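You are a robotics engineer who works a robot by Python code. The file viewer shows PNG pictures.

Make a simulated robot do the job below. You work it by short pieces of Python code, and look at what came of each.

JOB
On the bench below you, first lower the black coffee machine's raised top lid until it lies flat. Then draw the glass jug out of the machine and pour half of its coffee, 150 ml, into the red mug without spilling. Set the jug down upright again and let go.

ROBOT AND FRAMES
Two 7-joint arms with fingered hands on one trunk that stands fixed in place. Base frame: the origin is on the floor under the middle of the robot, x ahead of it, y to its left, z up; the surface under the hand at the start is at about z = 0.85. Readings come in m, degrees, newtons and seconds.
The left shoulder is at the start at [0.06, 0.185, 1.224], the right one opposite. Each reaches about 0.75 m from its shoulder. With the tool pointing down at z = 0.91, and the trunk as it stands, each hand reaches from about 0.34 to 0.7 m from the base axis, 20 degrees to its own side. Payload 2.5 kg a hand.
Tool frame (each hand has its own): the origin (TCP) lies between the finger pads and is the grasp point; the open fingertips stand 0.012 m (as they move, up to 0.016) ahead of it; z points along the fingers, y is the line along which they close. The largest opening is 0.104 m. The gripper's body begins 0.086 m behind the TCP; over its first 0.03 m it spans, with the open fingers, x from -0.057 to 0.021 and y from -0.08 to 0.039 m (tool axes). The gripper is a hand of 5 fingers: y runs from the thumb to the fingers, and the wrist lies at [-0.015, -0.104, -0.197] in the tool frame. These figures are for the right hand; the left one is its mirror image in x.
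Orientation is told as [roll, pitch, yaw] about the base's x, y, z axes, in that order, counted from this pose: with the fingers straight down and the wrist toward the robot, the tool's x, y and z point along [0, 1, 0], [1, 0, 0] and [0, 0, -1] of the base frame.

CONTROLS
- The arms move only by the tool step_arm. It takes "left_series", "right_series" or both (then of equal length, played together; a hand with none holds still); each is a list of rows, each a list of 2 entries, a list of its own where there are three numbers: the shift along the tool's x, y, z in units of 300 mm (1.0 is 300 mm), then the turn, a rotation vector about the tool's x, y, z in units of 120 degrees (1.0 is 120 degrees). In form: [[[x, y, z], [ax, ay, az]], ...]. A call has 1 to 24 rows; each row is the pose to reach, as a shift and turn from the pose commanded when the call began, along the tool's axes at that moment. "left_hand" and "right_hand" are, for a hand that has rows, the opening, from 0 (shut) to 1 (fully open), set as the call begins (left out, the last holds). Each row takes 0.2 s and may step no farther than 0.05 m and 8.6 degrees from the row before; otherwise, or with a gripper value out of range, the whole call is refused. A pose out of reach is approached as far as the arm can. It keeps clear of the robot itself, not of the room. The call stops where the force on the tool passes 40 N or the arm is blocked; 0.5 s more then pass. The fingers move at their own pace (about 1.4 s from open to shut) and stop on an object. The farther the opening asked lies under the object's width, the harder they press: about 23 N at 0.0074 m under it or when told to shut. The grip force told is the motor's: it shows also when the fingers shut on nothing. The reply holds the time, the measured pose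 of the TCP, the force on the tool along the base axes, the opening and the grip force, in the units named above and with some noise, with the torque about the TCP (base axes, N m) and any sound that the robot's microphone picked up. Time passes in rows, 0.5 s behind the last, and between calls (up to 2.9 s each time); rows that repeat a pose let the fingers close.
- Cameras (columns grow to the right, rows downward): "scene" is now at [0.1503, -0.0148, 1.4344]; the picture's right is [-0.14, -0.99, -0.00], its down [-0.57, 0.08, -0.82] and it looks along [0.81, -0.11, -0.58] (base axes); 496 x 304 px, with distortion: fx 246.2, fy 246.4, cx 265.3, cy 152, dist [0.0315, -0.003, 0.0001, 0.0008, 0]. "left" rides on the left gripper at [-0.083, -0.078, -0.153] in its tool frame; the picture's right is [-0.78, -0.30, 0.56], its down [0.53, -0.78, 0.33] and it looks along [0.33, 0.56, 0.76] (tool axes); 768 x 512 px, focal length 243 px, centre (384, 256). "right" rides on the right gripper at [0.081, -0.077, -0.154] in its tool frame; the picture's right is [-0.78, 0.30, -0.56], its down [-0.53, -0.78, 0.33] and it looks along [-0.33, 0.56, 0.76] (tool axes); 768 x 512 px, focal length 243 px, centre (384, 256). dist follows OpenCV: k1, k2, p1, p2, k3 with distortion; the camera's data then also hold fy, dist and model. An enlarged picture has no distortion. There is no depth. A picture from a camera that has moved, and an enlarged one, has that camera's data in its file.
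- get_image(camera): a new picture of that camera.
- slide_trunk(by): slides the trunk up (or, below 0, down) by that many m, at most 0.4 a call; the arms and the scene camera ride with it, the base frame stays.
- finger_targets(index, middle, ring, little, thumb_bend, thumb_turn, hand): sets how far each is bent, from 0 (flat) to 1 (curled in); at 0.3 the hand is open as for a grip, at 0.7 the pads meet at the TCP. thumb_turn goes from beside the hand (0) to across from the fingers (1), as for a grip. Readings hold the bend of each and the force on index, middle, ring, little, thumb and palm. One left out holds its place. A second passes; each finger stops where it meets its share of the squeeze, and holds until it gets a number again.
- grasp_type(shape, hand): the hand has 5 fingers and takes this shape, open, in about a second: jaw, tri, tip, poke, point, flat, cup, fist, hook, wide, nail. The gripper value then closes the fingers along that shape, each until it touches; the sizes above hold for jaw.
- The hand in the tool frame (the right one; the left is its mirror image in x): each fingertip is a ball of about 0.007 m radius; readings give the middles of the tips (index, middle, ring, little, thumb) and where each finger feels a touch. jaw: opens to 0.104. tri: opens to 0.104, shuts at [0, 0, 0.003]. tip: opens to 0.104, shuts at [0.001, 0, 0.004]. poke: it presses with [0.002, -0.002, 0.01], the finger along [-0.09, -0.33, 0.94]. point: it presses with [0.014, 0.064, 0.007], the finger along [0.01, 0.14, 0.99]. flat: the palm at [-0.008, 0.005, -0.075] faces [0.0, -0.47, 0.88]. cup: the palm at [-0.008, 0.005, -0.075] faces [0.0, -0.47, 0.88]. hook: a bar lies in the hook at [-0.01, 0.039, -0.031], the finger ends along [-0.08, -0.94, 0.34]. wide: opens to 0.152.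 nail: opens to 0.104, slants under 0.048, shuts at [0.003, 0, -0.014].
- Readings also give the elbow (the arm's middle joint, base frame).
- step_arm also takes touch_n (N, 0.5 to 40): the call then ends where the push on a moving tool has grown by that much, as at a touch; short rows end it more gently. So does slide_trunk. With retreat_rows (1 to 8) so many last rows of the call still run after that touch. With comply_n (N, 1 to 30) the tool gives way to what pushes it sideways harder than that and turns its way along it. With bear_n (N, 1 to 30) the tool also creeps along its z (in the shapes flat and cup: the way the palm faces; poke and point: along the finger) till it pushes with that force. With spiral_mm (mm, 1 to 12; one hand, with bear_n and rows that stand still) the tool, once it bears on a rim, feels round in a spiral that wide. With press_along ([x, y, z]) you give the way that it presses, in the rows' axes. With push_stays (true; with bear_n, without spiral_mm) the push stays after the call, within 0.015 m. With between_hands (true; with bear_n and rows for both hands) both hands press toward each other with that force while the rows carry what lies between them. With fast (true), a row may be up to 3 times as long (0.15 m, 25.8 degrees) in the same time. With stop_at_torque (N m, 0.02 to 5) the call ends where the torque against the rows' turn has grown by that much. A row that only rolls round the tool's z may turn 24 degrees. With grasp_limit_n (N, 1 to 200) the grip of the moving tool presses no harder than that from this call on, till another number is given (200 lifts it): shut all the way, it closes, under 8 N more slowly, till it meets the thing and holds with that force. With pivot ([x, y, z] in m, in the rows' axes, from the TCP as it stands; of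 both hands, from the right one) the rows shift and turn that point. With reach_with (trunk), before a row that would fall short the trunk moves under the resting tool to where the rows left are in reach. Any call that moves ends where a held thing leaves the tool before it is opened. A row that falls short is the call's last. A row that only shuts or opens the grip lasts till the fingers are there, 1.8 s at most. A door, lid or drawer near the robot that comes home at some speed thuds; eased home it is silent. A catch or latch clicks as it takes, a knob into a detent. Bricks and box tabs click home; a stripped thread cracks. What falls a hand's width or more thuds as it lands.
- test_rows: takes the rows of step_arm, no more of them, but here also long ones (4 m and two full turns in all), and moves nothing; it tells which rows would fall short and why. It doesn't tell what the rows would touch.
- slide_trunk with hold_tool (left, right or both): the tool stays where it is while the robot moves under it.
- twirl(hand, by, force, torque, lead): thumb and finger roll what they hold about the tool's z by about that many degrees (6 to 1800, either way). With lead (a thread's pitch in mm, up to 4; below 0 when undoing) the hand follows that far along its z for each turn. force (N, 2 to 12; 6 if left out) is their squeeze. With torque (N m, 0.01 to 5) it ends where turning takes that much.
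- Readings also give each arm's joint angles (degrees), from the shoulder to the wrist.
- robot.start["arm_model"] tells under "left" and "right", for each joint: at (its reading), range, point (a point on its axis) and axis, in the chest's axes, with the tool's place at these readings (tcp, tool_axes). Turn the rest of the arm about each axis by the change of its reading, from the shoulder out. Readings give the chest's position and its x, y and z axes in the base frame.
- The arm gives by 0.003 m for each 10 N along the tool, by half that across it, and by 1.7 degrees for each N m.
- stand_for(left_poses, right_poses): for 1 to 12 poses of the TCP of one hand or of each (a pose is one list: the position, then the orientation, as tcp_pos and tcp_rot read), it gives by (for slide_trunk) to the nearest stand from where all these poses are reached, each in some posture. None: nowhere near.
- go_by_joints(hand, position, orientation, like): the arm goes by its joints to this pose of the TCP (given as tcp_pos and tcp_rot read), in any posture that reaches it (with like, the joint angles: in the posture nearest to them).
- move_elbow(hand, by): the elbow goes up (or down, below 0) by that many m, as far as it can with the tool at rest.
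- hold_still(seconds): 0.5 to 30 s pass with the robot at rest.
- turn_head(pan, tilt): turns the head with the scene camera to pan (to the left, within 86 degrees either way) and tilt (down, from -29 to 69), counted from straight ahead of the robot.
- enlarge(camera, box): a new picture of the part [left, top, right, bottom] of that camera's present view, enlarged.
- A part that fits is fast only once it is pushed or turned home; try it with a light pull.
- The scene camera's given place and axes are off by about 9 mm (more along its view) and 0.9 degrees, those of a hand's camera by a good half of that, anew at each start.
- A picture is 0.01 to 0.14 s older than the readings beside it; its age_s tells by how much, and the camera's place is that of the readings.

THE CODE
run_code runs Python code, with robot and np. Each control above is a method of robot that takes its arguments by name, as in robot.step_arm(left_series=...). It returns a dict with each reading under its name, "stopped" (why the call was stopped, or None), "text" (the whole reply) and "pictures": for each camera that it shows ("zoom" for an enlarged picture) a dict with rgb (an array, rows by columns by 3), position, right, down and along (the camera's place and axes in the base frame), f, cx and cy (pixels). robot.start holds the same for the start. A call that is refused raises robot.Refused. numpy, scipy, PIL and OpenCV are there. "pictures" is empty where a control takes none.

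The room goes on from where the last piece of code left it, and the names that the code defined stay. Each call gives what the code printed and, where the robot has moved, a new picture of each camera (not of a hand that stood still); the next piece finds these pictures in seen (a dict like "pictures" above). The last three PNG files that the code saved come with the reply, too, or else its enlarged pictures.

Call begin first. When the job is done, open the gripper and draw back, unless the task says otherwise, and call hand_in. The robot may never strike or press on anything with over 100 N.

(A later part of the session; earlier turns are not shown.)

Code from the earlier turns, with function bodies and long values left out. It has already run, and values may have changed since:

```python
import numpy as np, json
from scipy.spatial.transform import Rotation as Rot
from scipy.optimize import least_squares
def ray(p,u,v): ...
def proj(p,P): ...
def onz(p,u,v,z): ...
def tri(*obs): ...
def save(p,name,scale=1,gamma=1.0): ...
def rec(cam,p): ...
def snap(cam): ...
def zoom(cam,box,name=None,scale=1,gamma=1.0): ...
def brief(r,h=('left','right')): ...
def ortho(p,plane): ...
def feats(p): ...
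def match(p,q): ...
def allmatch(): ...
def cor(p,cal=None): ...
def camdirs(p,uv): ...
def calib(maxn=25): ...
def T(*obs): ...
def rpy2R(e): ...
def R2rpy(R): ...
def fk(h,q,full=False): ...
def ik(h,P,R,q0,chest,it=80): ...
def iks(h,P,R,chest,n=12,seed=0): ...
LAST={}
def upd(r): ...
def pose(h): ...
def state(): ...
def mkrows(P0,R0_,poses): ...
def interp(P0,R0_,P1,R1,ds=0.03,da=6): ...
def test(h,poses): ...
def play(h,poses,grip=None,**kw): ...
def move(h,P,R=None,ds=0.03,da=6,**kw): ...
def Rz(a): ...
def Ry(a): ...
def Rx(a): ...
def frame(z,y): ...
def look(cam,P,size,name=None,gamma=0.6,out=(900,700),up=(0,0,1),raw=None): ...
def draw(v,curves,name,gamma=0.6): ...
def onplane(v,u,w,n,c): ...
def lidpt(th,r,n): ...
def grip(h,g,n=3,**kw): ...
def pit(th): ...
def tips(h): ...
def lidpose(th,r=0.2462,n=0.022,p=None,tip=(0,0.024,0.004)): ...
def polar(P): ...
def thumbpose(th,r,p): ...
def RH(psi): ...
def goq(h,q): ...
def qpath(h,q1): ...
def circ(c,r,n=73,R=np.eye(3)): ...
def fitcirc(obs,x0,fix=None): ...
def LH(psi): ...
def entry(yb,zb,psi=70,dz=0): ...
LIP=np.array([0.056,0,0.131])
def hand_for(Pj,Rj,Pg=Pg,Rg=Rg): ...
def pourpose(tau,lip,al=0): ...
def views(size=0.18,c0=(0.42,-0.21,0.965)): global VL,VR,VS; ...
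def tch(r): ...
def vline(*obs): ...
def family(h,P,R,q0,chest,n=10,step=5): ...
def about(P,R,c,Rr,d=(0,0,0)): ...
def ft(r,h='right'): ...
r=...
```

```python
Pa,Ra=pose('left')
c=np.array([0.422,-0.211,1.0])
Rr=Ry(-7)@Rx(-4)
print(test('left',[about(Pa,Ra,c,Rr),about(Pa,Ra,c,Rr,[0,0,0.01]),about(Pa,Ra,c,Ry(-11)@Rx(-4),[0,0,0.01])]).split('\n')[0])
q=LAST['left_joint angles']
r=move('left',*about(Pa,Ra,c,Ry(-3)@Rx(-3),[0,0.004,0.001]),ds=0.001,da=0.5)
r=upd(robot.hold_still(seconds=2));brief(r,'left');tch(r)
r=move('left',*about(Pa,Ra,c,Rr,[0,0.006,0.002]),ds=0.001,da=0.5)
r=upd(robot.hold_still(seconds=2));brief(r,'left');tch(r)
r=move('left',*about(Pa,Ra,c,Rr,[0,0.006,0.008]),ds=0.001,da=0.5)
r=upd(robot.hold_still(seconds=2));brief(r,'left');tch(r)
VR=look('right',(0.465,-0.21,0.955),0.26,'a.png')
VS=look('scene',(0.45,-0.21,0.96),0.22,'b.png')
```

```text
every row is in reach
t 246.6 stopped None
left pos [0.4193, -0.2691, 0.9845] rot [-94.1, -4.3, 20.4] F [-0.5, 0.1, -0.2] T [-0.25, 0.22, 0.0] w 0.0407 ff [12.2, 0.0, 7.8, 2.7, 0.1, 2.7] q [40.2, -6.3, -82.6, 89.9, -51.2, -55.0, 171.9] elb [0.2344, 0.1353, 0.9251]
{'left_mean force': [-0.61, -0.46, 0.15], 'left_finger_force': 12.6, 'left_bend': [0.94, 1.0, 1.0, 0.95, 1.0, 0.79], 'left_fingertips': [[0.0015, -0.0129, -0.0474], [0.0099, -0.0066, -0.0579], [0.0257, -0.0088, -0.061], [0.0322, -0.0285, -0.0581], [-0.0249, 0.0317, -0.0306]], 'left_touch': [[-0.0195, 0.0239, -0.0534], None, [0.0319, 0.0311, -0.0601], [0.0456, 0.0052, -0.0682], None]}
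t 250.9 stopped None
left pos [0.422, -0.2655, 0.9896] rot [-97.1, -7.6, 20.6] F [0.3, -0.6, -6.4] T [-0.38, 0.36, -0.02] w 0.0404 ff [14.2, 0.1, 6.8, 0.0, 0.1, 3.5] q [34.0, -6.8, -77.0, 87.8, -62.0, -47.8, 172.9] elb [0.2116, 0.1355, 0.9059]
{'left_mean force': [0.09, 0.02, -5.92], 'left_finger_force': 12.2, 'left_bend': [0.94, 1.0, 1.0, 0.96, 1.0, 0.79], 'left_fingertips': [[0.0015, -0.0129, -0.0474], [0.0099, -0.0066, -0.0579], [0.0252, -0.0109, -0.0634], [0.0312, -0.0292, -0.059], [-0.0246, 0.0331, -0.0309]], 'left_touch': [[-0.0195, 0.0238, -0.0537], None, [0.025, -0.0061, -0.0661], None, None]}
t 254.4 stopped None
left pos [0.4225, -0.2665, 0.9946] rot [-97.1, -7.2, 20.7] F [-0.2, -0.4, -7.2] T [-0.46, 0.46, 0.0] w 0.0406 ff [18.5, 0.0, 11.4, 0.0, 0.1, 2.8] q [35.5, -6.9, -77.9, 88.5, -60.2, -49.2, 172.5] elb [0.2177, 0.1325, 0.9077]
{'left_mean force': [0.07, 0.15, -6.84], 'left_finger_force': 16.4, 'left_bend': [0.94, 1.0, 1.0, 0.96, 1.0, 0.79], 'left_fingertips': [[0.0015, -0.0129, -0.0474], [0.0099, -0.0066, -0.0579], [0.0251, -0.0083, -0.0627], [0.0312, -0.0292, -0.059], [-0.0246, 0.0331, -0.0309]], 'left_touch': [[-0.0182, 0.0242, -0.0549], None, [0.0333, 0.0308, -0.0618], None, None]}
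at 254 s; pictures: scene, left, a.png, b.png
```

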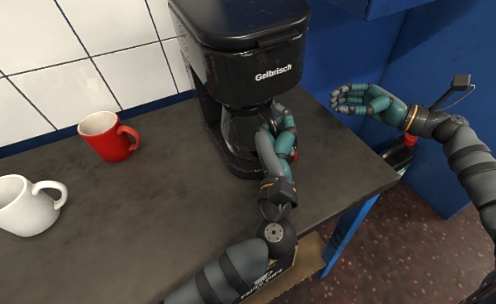

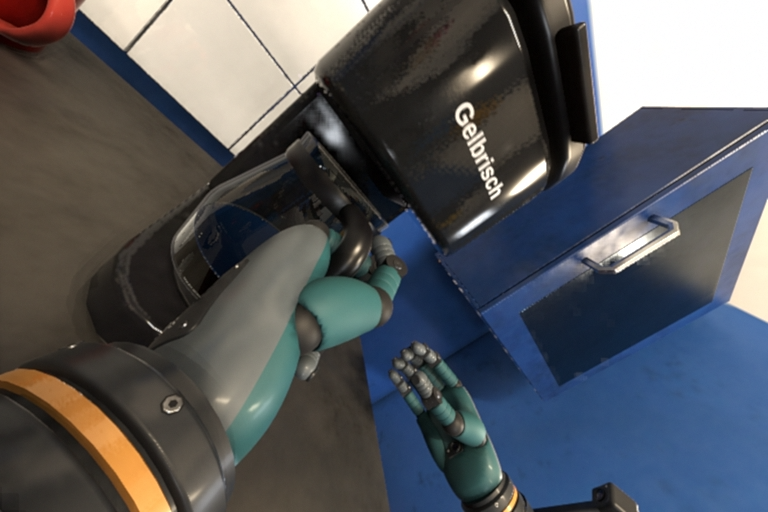

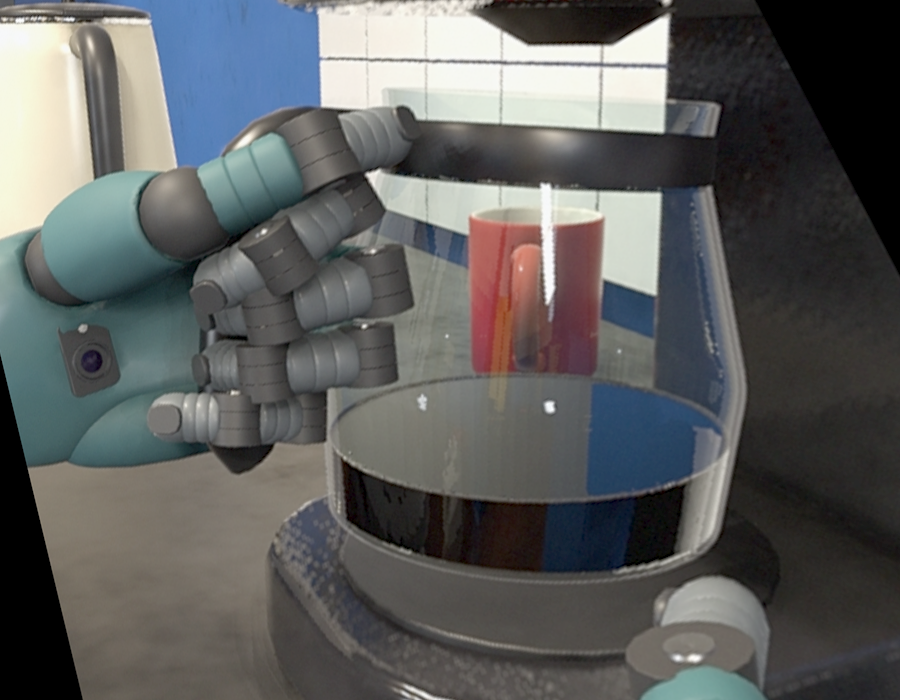

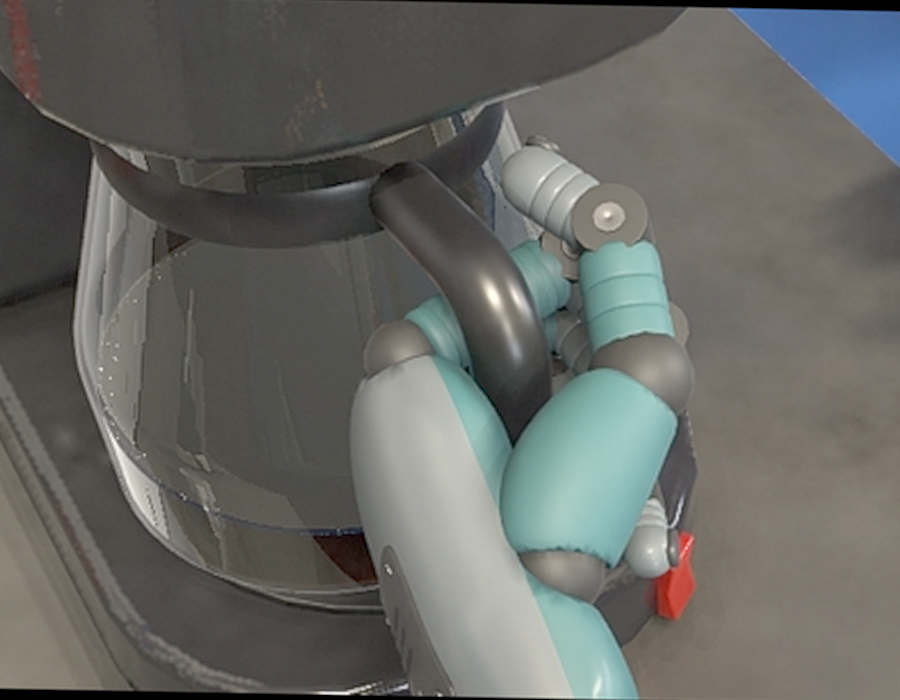

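```python
def smooth(P0,R0_,P1,R1,n):
    rv=Rot.from_matrix(R1@R0_.T).as_rotvec();out=[]
    for k in range(1,n+1):
        t=k/n;s=t*t*(3-2*t)
        out.append((P0+(np.array(P1)-P0)*s,Rot.from_rotvec(rv*s).as_matrix()@R0_))
    return out
Pb,Rb=pose('left');Pb[2]=0.9945
ps=smooth(Pb,Rb,Pb+[-0.035,0.09,0],Rb,20)
print(test('left',[(Pb+[-0.035,0.09,0],Rb),(Pb+[-0.04,0.2,0],Rb)]).split('\n')[0])
r=play('left',ps,touch_n=5);brief(r,'left');tch(r)
VR=look('right',(0.44,-0.12,0.955),0.28,'a.png')
```

```text
every row is in reach
t 259.4 stopped None
left pos [0.3882, -0.1763, 0.9963] rot [-96.7, -8.7, 20.8] F [0.7, 0.5, -6.9] T [-0.45, 0.42, 0.03] w 0.0406 ff [17.8, 0.0, 11.4, 0.0, 0.1, 3.3] q [29.6, 12.1, -77.9, 112.9, -59.1, -51.2, 166.1] elb [0.1972, 0.2225, 0.8906]
{'left_finger_force': 16.4, 'left_bend': [0.94, 1.0, 1.0, 0.96, 1.0, 0.79], 'left_fingertips': [[0.0015, -0.0129, -0.0474], [0.0099, -0.0066, -0.0579], [0.0251, -0.0083, -0.0627], [0.0312, -0.0292, -0.059], [-0.0246, 0.0331, -0.0309]], 'left_touch': [[-0.0183, 0.0239, -0.0547], None, [0.0331, 0.0303, -0.0614], None, None]}
at 259 s; pictures: scene, left, a.png
```

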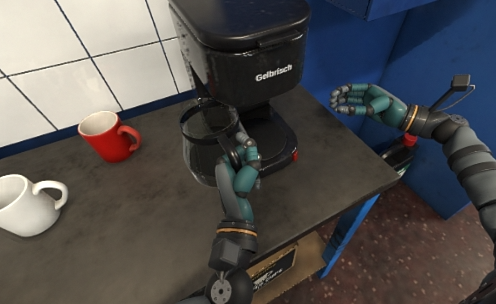

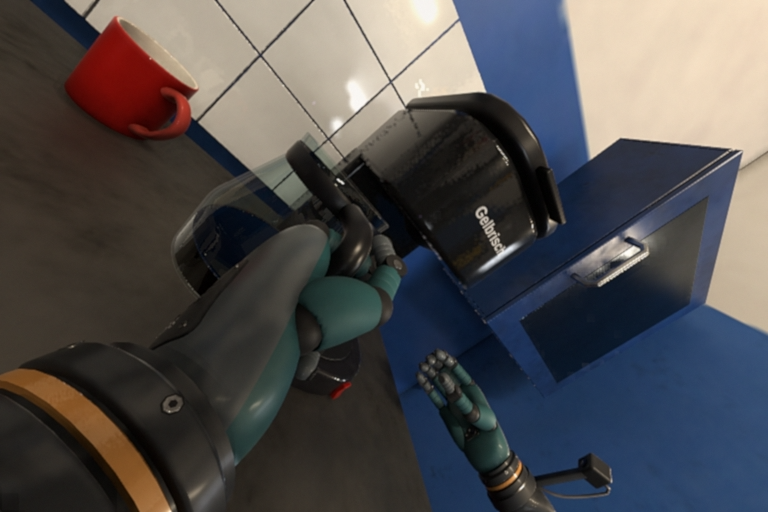

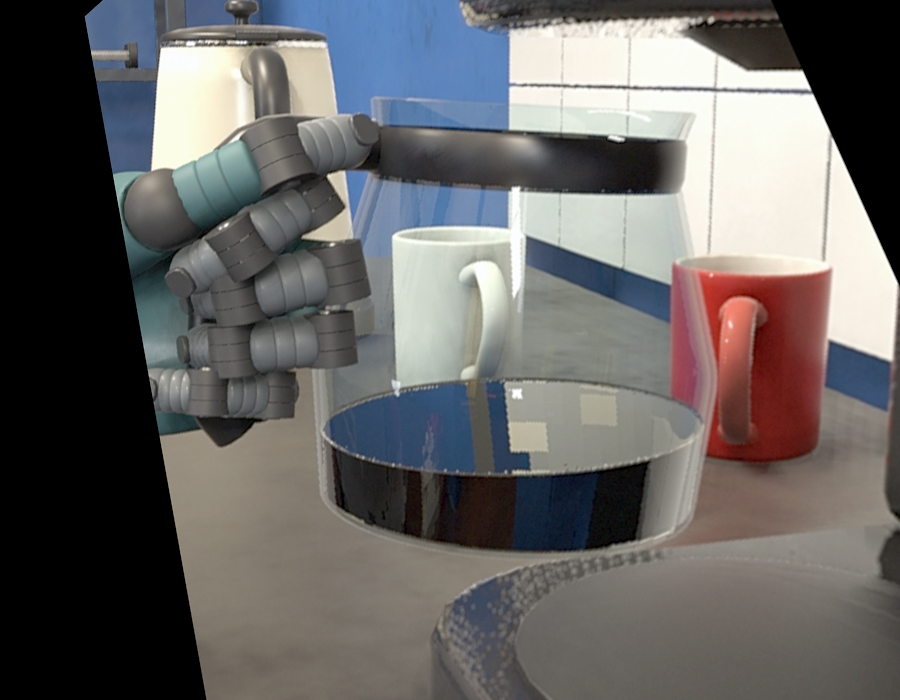

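```python
P,R=pose('left')
r=play('left',smooth(P,R,P+[0.01,0.125,0.005],R,20));brief(r,'left')
r=upd(robot.slide_trunk(by=0.04));brief(r);tch(r);chest=np.array(r['chest position']);print(chest)
upd(robot.turn_head(pan=0,tilt=42))
def weigh(sec=20):
    r=upd(robot.hold_still(seconds=sec));print('mean F',r['left_mean force'],'T',r['left_ft_torque'],'right',r['right_mean force']);return np.array(r['left_mean force'])
W0=[weigh(15) for k in range(3)]
P,R=pose('left');c=P+[0.06,0.07,-0.03];print(c)
VR=look('right',c,0.24,'a.png')
VS=look('scene',c,0.24,'b.png')
VL=look('left',c,0.24,'c.png')
PH,RHd=pose('left')
```

```text
t 263.6 stopped None
left pos [0.3991, -0.05, 1.0025] rot [-96.7, -8.9, 20.6] F [-0.3, 0.2, -6.6] T [-0.48, 0.45, 0.02] w 0.0406 ff [17.6, 0.0, 11.3, 0.0, 0.0, 3.5] q [2.8, 26.1, -43.2, 128.5, -44.9, -22.0, 148.4] elb [0.0874, 0.2908, 0.8796]
t 264.7 stopped None
left pos [0.4002, -0.0523, 1.0408] rot [-96.7, -8.7, 20.5] F [-0.4, -0.3, -7.1] T [-0.46, 0.47, 0.04] w 0.0406 ff [17.7, 0.1, 11.3, 0.0, 0.0, 3.7] q [3.1, 26.3, -43.5, 128.3, -45.3, -22.2, 149.0] elb [0.087, 0.2921, 0.9178]
right pos [0.4516, -0.3879, 0.9955] rot [90.0, 0.1, -20.0] F [-0.3, -0.2, 0.5] T [-0.03, 0.02, -0.02] w 0.0299 ff [0.0, 0.0, 0.1, 0.0, 0.1, 0.1] q [-4.0, 50.5, 22.3, 70.1, 137.8, -62.3, -0.2] elb [0.0676, -0.3994, 0.9987]
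{'left_finger_force': 16.4, 'left_bend': [0.94, 1.0, 1.0, 0.96, 1.0, 0.79], 'left_fingertips': [[0.0015, -0.0129, -0.0474], [0.0099, -0.0066, -0.0579], [0.0251, -0.0083, -0.0627], [0.0312, -0.0292, -0.059], [-0.0246, 0.0331, -0.0309]], 'left_touch': [[-0.0182, 0.0226, -0.0548], None, [0.0335, 0.0313, -0.0621], None, None]}
[ 0.0043 -0.0013  1.1632]
mean F [-0.02, 0.0, -6.65] T [-0.46, 0.46, 0.01] right [-0.03, -0.01, 0.05]
mean F [-0.04, 0.0, -6.71] T [-0.48, 0.46, -0.02] right [0.01, -0.01, 0.05]
mean F [0.02, 0.02, -6.7] T [-0.49, 0.44, -0.02] right [-0.01, 0.01, 0.0]
[0.4597 0.0176 1.0112]
at 311 s; pictures: scene, right, left, a.png, b.png, c.png
```

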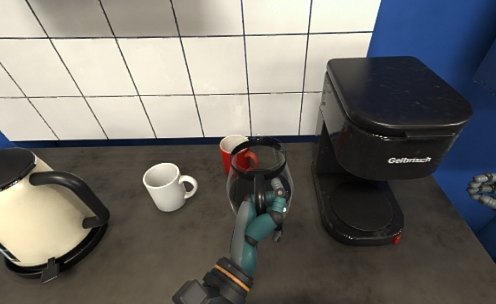

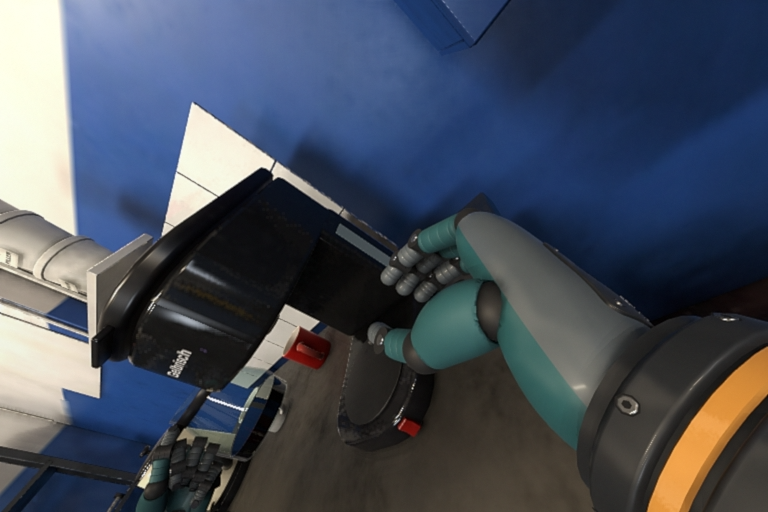

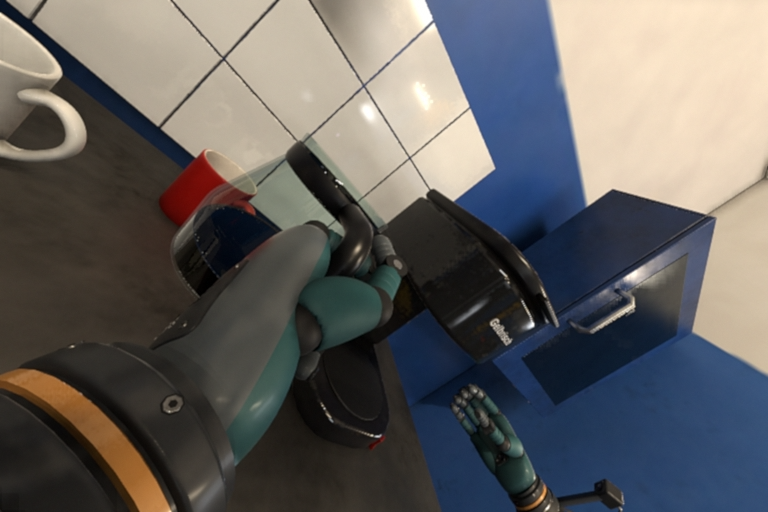

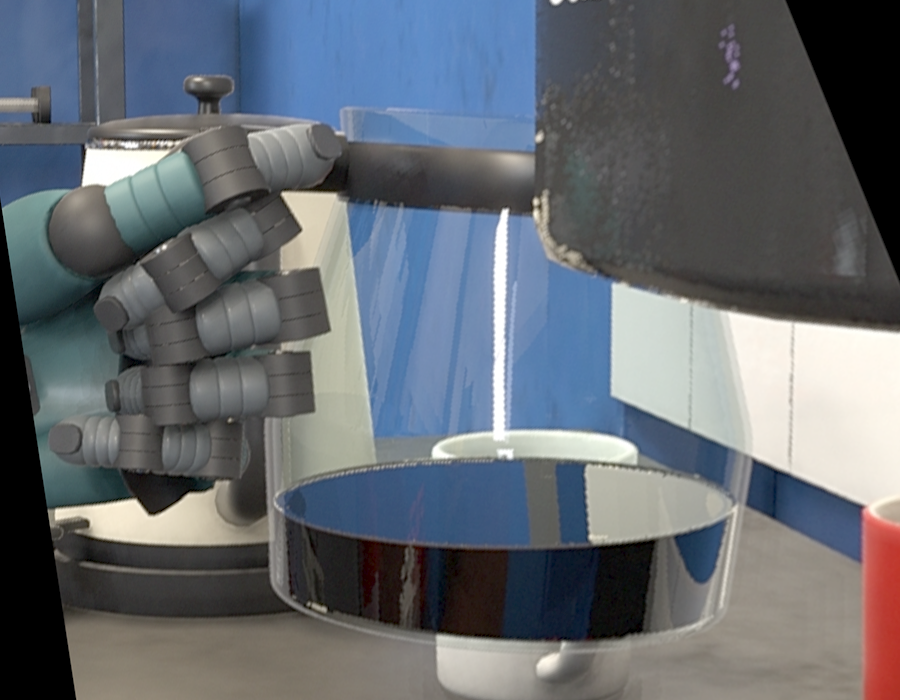

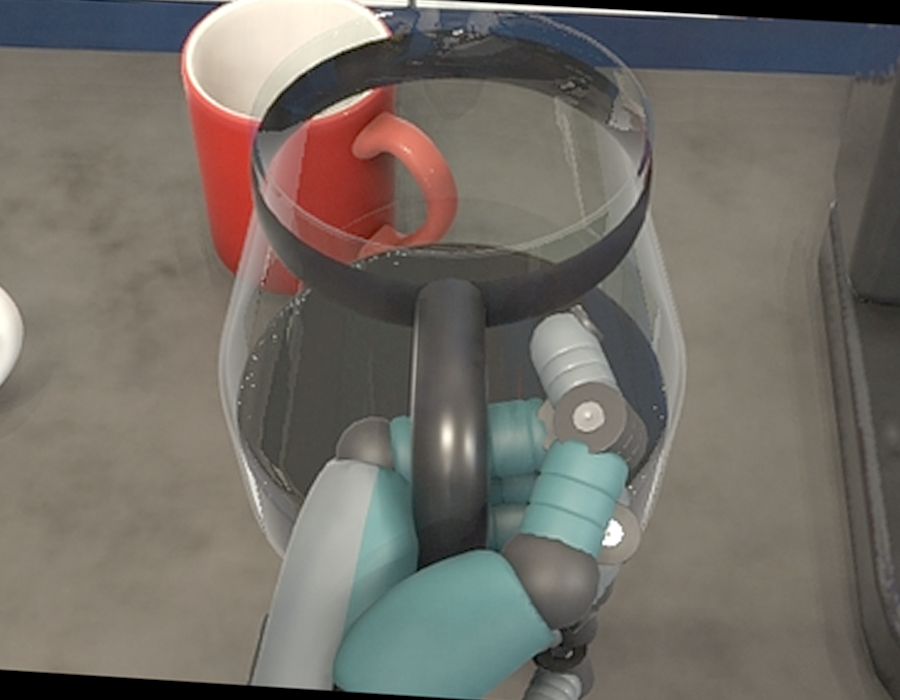

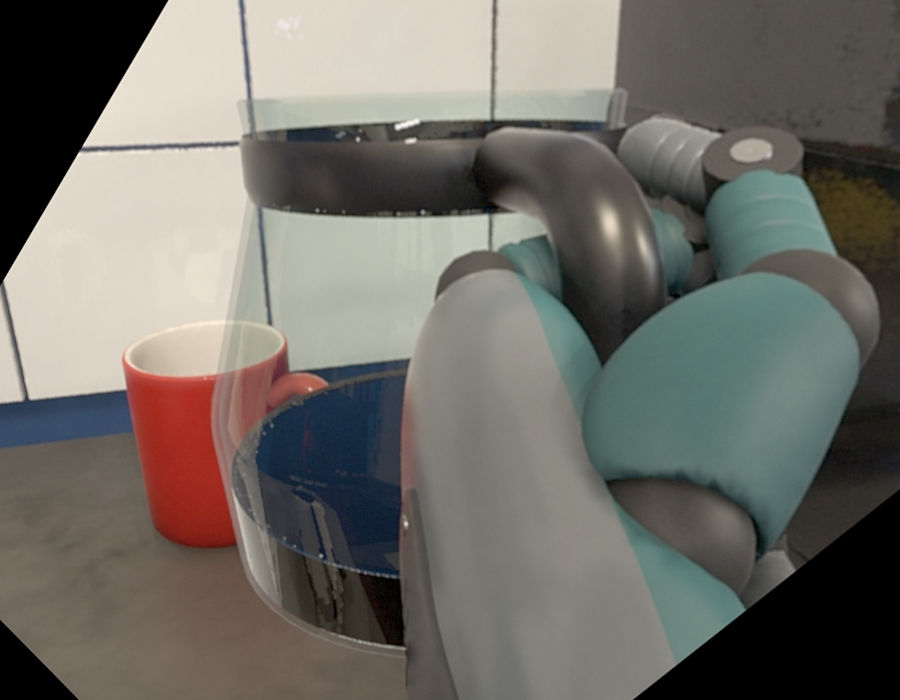

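```python
HC=np.array([[-0.05,0,0.1165],[-0.08,0,0.1165],[-0.092,0,0.110],[-0.097,0,0.098],[-0.0985,0,0.041],[-0.091,0,0.028]])
def dens(c,n=40): return np.vstack([np.linspace(c[i],c[i+1],n,endpoint=False) for i in range(len(c)-1)]+[c[-1:]])
CUR={'bt':circ([0,0,0.121],0.0505,721),'bb':circ([0,0,0.1068],0.0502,721),'rim':circ([0,0,0.131],0.050,721),'bul':circ([0,0,0.048],0.0655,721),'bot':circ([0,0,0.001],0.0615,721),'h':dens(HC)}
def fitjug(obs,P0,R0_,w=None):
    def res(x):
        R=Rot.from_rotvec(x[3:]).as_matrix()@R0_;P=P0+x[:3];o=[]
        for v,d in obs:
            for k,pts in d.items():
                uv=proj(v,P+CUR[k]@R.T);n=len(uv)
                for p in pts:
                    e=uv-p;i=np.argmin((e**2).sum(1));t=uv[min(i+1,n-1)]-uv[max(i-1,0)];t/=np.linalg.norm(t);o.append(e[i,0]*t[1]-e[i,1]*t[0])
        return np.r_[o,x[:3]*20,x[3:]*2]
    def jac(x):
        r0=res(x);return np.stack([(res(x+np.eye(6)[i]*1e-4)-r0)/1e-4 for i in range(6)],1)
    s=least_squares(res,np.zeros(6),jac=jac,loss='soft_l1',f_scale=3,x_scale=[.001]*3+[.01]*3)
    print('res',s.fun[:-6].round(0));return P0+s.x[:3],Rot.from_rotvec(s.x[3:]).as_matrix()@R0_
def jugcurves(P,R): return [P+CUR[k]@R.T for k in ('bt','bb','rim','bul','bot','h')]+[[P+R@LIP]]
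obs=[(VS,{'bb':[(300,290),(360,315),(540,314),(600,282)],'rim':[(450,247),(360,235),(550,235),(560,28)],'bul':[(219,365),(688,360)],'h':[(451,310),(450,400),(453,520)]}),
     (VL,{'bb':[(270,208),(350,215),(450,215)],'bt':[(241,137)],'h':[(612,270),(500,160)]}),
     (VR,{'bb':[(360,202),(450,209),(530,213)],'bt':[(360,142),(450,149),(530,154)],'bul':[(752,455),(265,430)],'bot':[(400,638),(620,648)]})]
Pj,Rj=fitjug(obs,np.array([0.47,0.02,0.945]),Rz(4))
print(Pj,Rot.from_matrix(Rj).as_euler('xyz',degrees=True))
for v,n in ((VR,'a'),(VS,'b'),(VL,'c')): draw(v,jugcurves(Pj,Rj),n+'.png')
```

```text
res [ 7.  2. -1. -3. -3. -1. -1. -3. -4.  6.  3.  4.  0. -4. -2. -1.  5. -8. -7.  8.  4.  0.  4.  3.  0.  7. 16.  1. -4.]
[0.4705 0.0188 0.9431] [0.6182 5.0591 3.3132]
at 311 s; pictures: a.png, b.png, c.png
```

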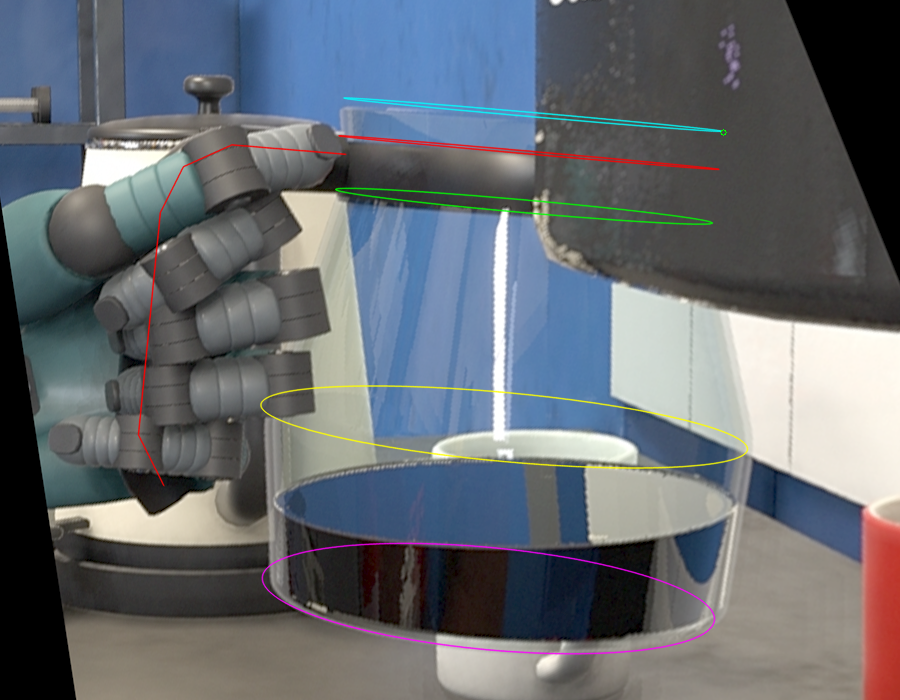

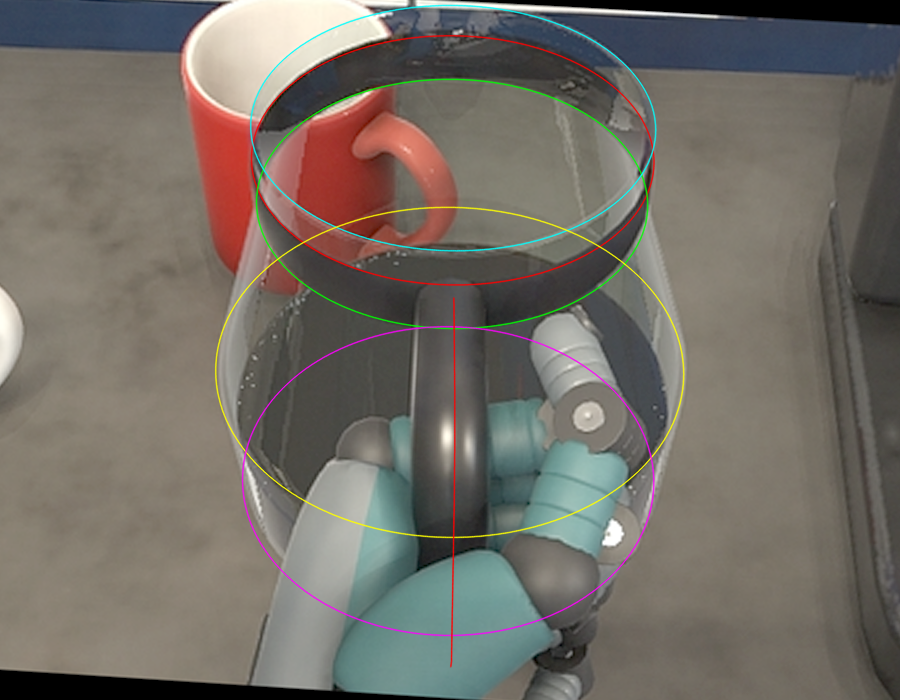

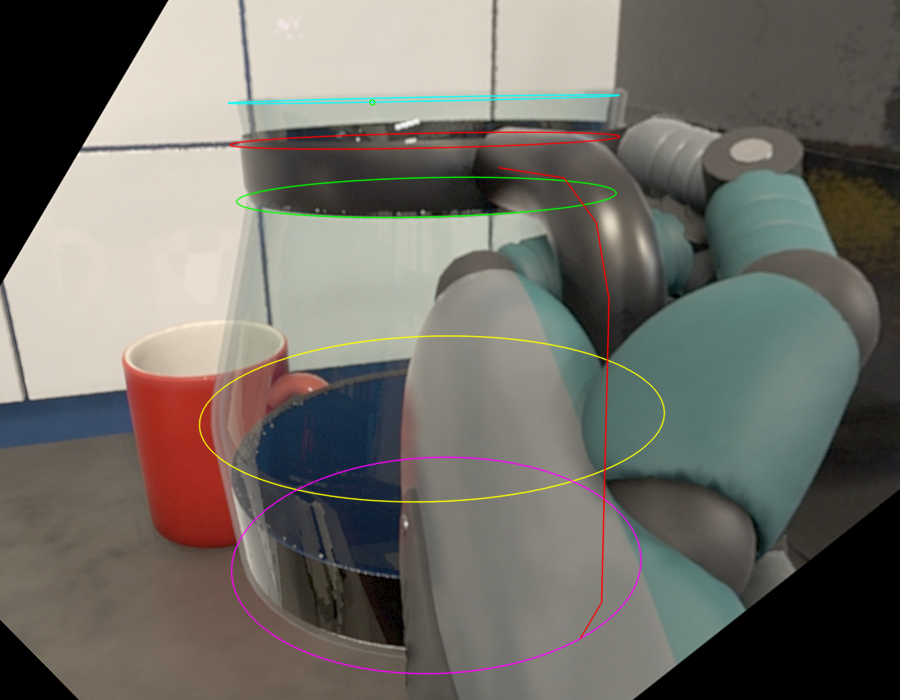

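```python
def fitjug(obs,P0,R0_,verbose=True):
    n=6+2*len(obs)
    def res(x):
        R=Rot.from_rotvec(x[3:6]).as_matrix()@R0_;P=P0+x[:3];o=[]
        for j,(v,d) in enumerate(obs):
            off=x[6+2*j]*v['right']+x[7+2*j]*v['down']
            for k,pts in d.items():
                uv=proj(v,P+off+CUR[k]@R.T);m=len(uv)
                for p in pts:
                    e=uv-p;i=np.argmin((e**2).sum(1));t=uv[min(i+1,m-1)]-uv[max(i-1,0)];t/=np.linalg.norm(t)
                    a=np.clip(-(e[i]@t),-1.5,1.5);o.append(np.linalg.norm(e[i]+a*t)*np.sign(e[i,0]*t[1]-e[i,1]*t[0]))
        return np.r_[o,x[:3]*20,x[3:6]*2,x[6:]*1500]
    def jac(x):
        r0=res(x);return np.stack([(res(x+np.eye(n)[i]*1e-4)-r0)/1e-4 for i in range(n)],1)
    s=least_squares(res,np.zeros(n),jac=jac,loss='soft_l1',f_scale=3,x_scale=[.001]*3+[.01]*3+[.001]*(n-6))
    if verbose: print('res',s.fun[:-n].round(0),'off',s.x[6:],'cost',s.cost)
    return P0+s.x[:3],Rot.from_rotvec(s.x[3:6]).as_matrix()@R0_
obs=[(VS,{'bb':[(300,290),(360,315),(540,314),(600,282),(450,79)],'rim':[(450,247),(360,235),(550,235),(560,28)],'bul':[(219,365),(688,360)],'h':[(451,310),(450,400),(453,520)]}),
     (VL,{'bb':[(270,208),(350,215),(450,215)],'bt':[(243,137),(400,121),(350,143),(450,143)],'bot':[(330,638),(400,655)],'h':[(612,270),(500,160)]}),
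     (VR,{'bb':[(360,202),(450,209),(530,213)],'bt':[(360,142),(450,149),(530,154)],'bul':[(752,455),(265,430)],'bot':[(400,638),(620,648),(320,616),(700,630)]})]
for p0 in (1,2.5,4):
    Pj,Rj=fitjug(obs,np.array([0.473,0.018,0.943]),Rz(3)@Ry(p0))
    print(Pj,Rot.from_matrix(Rj).as_euler('xyz',degrees=True))
Pj,Rj=fitjug(obs,np.array([0.473,0.018,0.943]),Rz(3)@Ry(2.5),False)
for v,n in ((VR,'a'),(VS,'b'),(VL,'c')): draw(v,jugcurves(Pj,Rj),n+'.png')
# volume kept at tilt
zi=[0.003,0.048,0.107,0.121,0.131];ri=[0.0598,0.0632,0.0457,0.046,0.048]
g=np.mgrid[-0.065:0.065:0.001,-0.065:0.065:0.001,0.0035:0.131:0.001].reshape(3,-1).T
g=g[np.hypot(g[:,0],g[:,1])<np.interp(g[:,2],zi,ri)];print('cap',len(g)/1000)
for tau in range(50,90,3):
    up=Ry(tau).T@[0,0,1];h=g@up
    print(tau,[int((h<l@up).sum()/1000) for l in (np.array([0.054,0,0.131]),np.array([0.048,0,0.131]),np.array([0.046,0,0.121]))])
```

```text
res [ 3. -1.  0.  1. -3. -6. -7.  0. -5.  1.  2. -1.  1.  0.  1.  2.  5.  1.  3. -3.  1. -3. -1. -1. -1.  2.  2.  1. -2.  1.  1.  4. 11. -1. -3. -4. -8.] off [-0.0003  0.0012  0.0021 -0.002  -0.0018  0.0009] cost 146.5908829536992
[0.4745 0.0165 0.9429] [-0.9299  4.1135  3.4598]
res [ 3. -1.  0.  1. -4. -6. -7.  0. -6.  1.  2. -1.  1.  1.  1.  2.  4. -0.  2. -2.  1. -3. -1. -1. -2.  2.  2.  1. -2.  1.  1.  5. 12. -1. -3. -4. -7.] off [-0.0003  0.0017  0.0021 -0.0013 -0.0018  0.0016] cost 150.17671348778978
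[0.4748 0.0167 0.9437] [-0.8413  3.9874  3.5102]
res [ 3. -1.  0.  1. -3. -6. -7.  0. -5.  1.  2. -1.  1. -0.  1.  2.  5.  0.  2. -3.  1. -3. -0. -1. -2.  2.  2.  1. -2.  0.  1.  4. 12. -1. -3. -3. -8.] off [-0.0001  0.0007  0.0024 -0.0027 -0.0013  0.0003] cost 146.07447563306144
[0.4745 0.0168 0.9423] [-0.8989  4.0556  3.4351]
cap 1250.88
50 [675, 742, 671]
53 [604, 674, 609]
56 [534, 605, 549]
59 [468, 539, 491]
62 [407, 476, 437]
65 [348, 416, 385]
68 [294, 360, 337]
71 [243, 306, 290]
74 [196, 256, 247]
77 [154, 210, 206]
80 [115, 166, 169]
83 [80, 126, 133]
86 [50, 90, 100]
89 [25, 58, 71]
at 311 s; pictures: a.png, b.png, c.png
```

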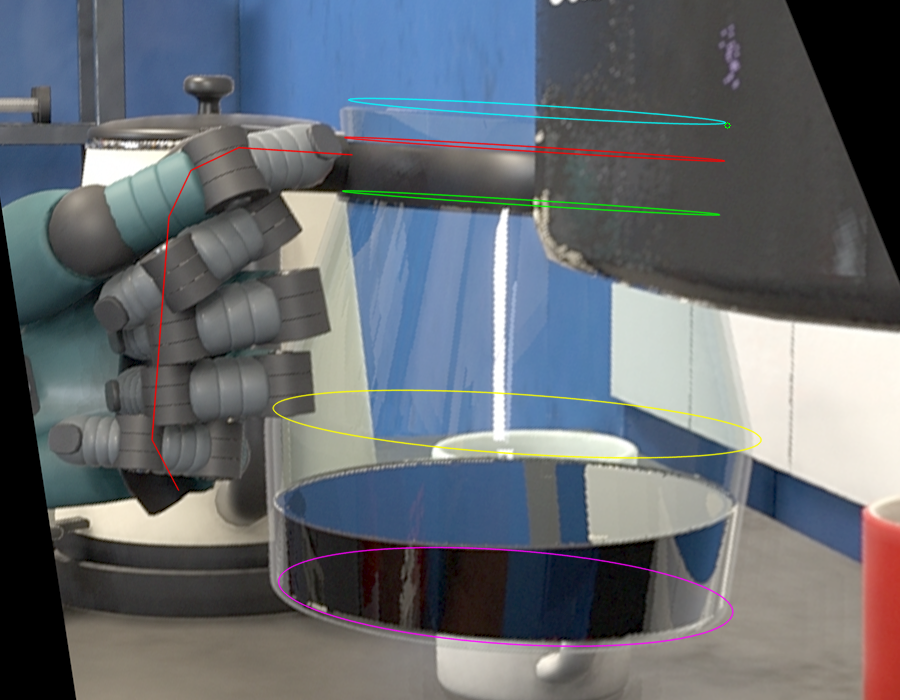

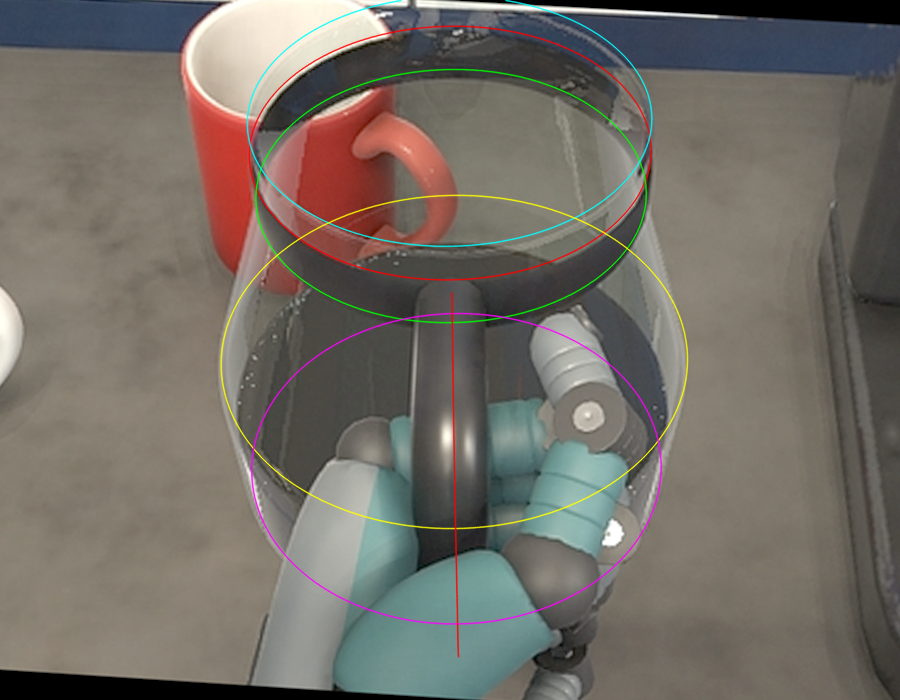

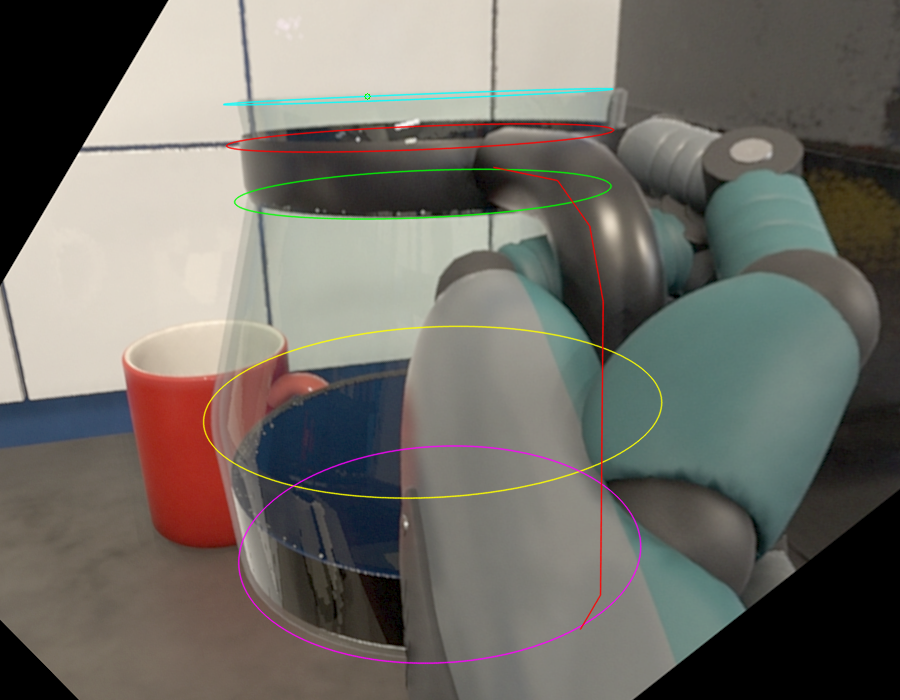

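```python
Pj=np.array([0.4735,0.017,0.942]);Rj=Rot.from_euler('xyz',[-0.5,4,3.4],degrees=True).as_matrix()
REL=(RHd.T@(Pj-PH),RHd.T@Rj)   # jug in hand frame
print(REL)
MUG=np.array([0.658,0.0883,0.945])
def jugnow():
    P,R=pose('left');return P+R@REL[0],R@REL[1]
def handpose(tau,lip,al=0):
    Rj=Rz(al)@Ry(tau);Pj=np.array(lip)-Rj@LIP
    R=Rj@REL[1].T;return Pj-R@REL[0],R
TA=[0,15,30,45,55,65,95]
def lipat(tau):
    return np.array([np.interp(tau,TA,[0.57,0.595,0.618,0.637,0.644,0.646,0.646]),0.0883,np.interp(tau,TA,[1.06,1.04,1.015,0.99,0.976,0.968,0.962])])
for al in (0,10):
  ps=[handpose(t,lipat(t),al) for t in [4,15,30,45,55,65,75,85,92]]
  print(al,test('left',ps).split('\n')[0])
  q=LAST['left_joint angles']
  for P,R in ps:
    q,e,m,pts=ik('left',P,R,q,chest);print('  ',P,q.round(0),round(e,3),round(m),pts[3],pts[5])
```

```text
(array([ 0.1069,  0.0774, -0.052 ]), array([[ 0.2459, -0.0589, -0.9675],
       [ 0.9319,  0.2888,  0.2193],
       [ 0.2664, -0.9556,  0.1259]]))
0 every row is in reach
   [0.4338 0.0226 1.0265] [ -1.  33. -26. 122.  15.  -3. 102.] 0.0 22 [0.0779 0.326  0.9324] [0.2836 0.18   0.9745]
   [0.4494 0.0226 1.0396] [  2.  29. -19. 126.  34. -24.  91.] 0.0 18 [0.0915 0.3082 0.9237] [0.2921 0.18   1.0172]
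   [0.4773 0.0226 1.0523] [ 13.  20. -13. 126.  39. -52.  95.] 0.0 18 [0.1371 0.2731 0.9183] [0.3195 0.18   1.0714]
   [0.5107 0.0226 1.0625] [ 28.  20. -15. 118.  43. -69. 107.] 0.0 26 [0.2007 0.2743 0.9483] [0.3633 0.18   1.1218]
   [0.5322 0.0226 1.0693] [ 40.  24. -21. 110.  51. -74. 116.] 0.0 34 [0.2379 0.2879 0.9848] [0.3973 0.18   1.1533]
   [0.5521 0.0226 1.0793] [ 54.  28. -30.  99.  62. -76. 123.] 0.0 39 [0.2686 0.3028 1.0337] [0.4338 0.18   1.1854]
   [0.5729 0.0226 1.0919] [ 69.  30. -44.  84.  76. -76. 125.] 0.0 39 [0.2922 0.3085 1.0922] [0.4748 0.18   1.217 ]
   [0.5959 0.0226 1.1007] [ 83.  26. -57.  64.  91. -77. 121.] 0.0 38 [0.311  0.2896 1.1445] [0.521  0.18   1.2409]
   [0.6129 0.0226 1.1044] [ 90.  18. -61.  44.  97. -83. 115.] 0.0 32 [0.3237 0.2532 1.1736] [0.5557 0.18   1.2526]
10 every row is in reach
   [ 0.4474 -0.0012  1.0265] [ -5.  15. -24. 122.  -4. -12. 102.] 0.0 22 [0.0584 0.2463 0.8993] [0.2722 0.1278 0.9745]
   [ 0.463  -0.0017  1.0396] [ -0.  11. -21. 127.   8. -31.  96.] 0.0 17 [0.0795 0.2273 0.8962] [0.2807 0.126  1.0172]
   [ 0.4908 -0.0009  1.0523] [ 12.   8. -19. 127.  13. -56. 104.] 0.0 17 [0.1364 0.217  0.9047] [0.3081 0.1268 1.0714]
   [0.5241 0.0017 1.0625] [ 27.   9. -18. 120.  22. -74. 114.] 0.0 24 [0.2022 0.2198 0.934 ] [0.3515 0.1311 1.1218]
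   [0.5454 0.0042 1.0693] [ 38.  11. -19. 112.  30. -81. 122.] 0.0 32 [0.2405 0.2302 0.9646] [0.3851 0.1358 1.1533]
   [0.565  0.0073 1.0793] [ 49.  15. -23. 102.  41. -85. 129.] 0.0 30 [0.2731 0.2472 1.0054] [0.4211 0.1418 1.1854]
   [0.5854 0.0109 1.0919] [ 62.  20. -32.  88.  56. -85. 135.] 0.0 30 [0.2983 0.2659 1.0586] [0.4615 0.1489 1.217 ]
   [0.608  0.0149 1.1007] [ 77.  22. -46.  70.  73. -81. 135.] 0.0 34 [0.3143 0.2723 1.1184] [0.507  0.157  1.2409]
   [0.6248 0.0178 1.1044] [ 87.  19. -57.  53.  87. -80. 130.] 0.0 35 [0.3226 0.2581 1.1598] [0.5411 0.163  1.2526]
at 311 s; pictures: scene
```

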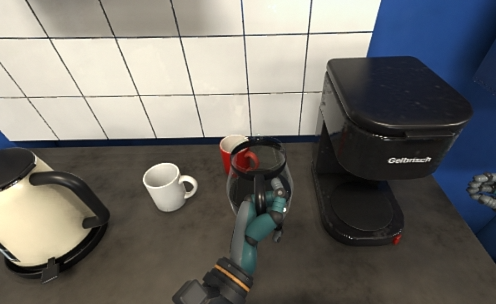

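```python
P,R=pose('left')
r=play('left',smooth(P,R,*handpose(4,lipat(4)),16));brief(r,'left')
def tilt(t0,t1,n,off=(0,0,0),**kw):
    ts=[t0+(t1-t0)*(lambda t:t*t*(3-2*t))(k/n) for k in range(1,n+1)]
    return play('left',[handpose(t,lipat(t)+np.array(off)) for t in ts],**kw)
r=tilt(4,25,20);brief(r,'left');tch(r)
r=tilt(25,45,20);brief(r,'left');tch(r)
def pv(size=0.24,c=None):
    global VR,VS,VL
    Pj,Rj=jugnow();c=Pj+Rj@[0.02,0,0.09] if c is None else np.array(c)
    cs=jugcurves(Pj,Rj)+[circ(MUG,0.0357)]
    VR=look('right',c,size);draw(VR,cs,'a.png')
    VS=look('scene',c,size);draw(VS,cs,'b.png')
    VL=look('left',c,size,up=Rj[:,2]);draw(VL,cs,'c.png')
    print('lip',Pj+Rj@LIP,'eul',Rot.from_matrix(Rj).as_euler('xyz',degrees=True))
pv()
```

```text
t 314.6 stopped None
left pos [0.4356, 0.0242, 1.0261] rot [-96.2, -8.7, 17.0] F [-0.3, -0.2, -7.2] T [-0.45, 0.47, -0.03] w 0.0406 ff [17.5, 0.1, 11.6, 0.0, 0.0, 3.9] q [0.6, 35.9, -27.6, 121.6, -33.9, -3.2, 152.3] elb [0.0814, 0.3353, 0.9394]
t 318.8 stopped None
left pos [0.4661, 0.0222, 1.0486] rot [-90.2, 11.1, 17.1] F [-0.2, 0.4, -6.6] T [-0.44, 0.34, 0.02] w 0.0406 ff [16.7, 0.0, 9.2, 0.1, 0.1, 3.8] q [27.4, 50.4, -44.5, 127.8, 7.5, -28.8, 146.4] elb [0.1564, 0.3842, 1.0097]
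{'left_finger_force': 14.9, 'left_bend': [0.94, 1.0, 1.0, 0.96, 1.0, 0.79], 'left_fingertips': [[0.0015, -0.0129, -0.0474], [0.0099, -0.0066, -0.0579], [0.0251, -0.0083, -0.0627], [0.0312, -0.0292, -0.059], [-0.0246, 0.0331, -0.0309]], 'left_touch': [[-0.0174, 0.0229, -0.0554], None, [0.0333, 0.0314, -0.0628], None, None]}
t 323.1 stopped None
left pos [0.5106, 0.0226, 1.0617] rot [-83.0, 30.5, 19.6] F [0.5, 0.6, -7.5] T [-0.46, 0.15, 0.01] w 0.0406 ff [12.8, 0.1, 4.8, 0.1, 0.0, 3.4] q [53.4, 50.8, -54.7, 118.8, 46.3, -41.9, 139.5] elb [0.2148, 0.3848, 1.0642]
{'left_finger_force': 10.9, 'left_bend': [0.94, 1.0, 1.0, 0.96, 1.0, 0.79], 'left_fingertips': [[0.0015, -0.0129, -0.0474], [0.0099, -0.0066, -0.0579], [0.0246, -0.0104, -0.063], [0.0312, -0.0292, -0.059], [-0.0246, 0.0331, -0.0309]], 'left_touch': [[-0.0172, 0.0221, -0.0528], None, [0.0254, -0.007, -0.0663], None, None]}
lip [0.6366 0.0883 0.9888] eul [ 0.3391 45.3413  0.1118]
at 323 s; pictures: scene, left, a.png, b.png, c.png
```

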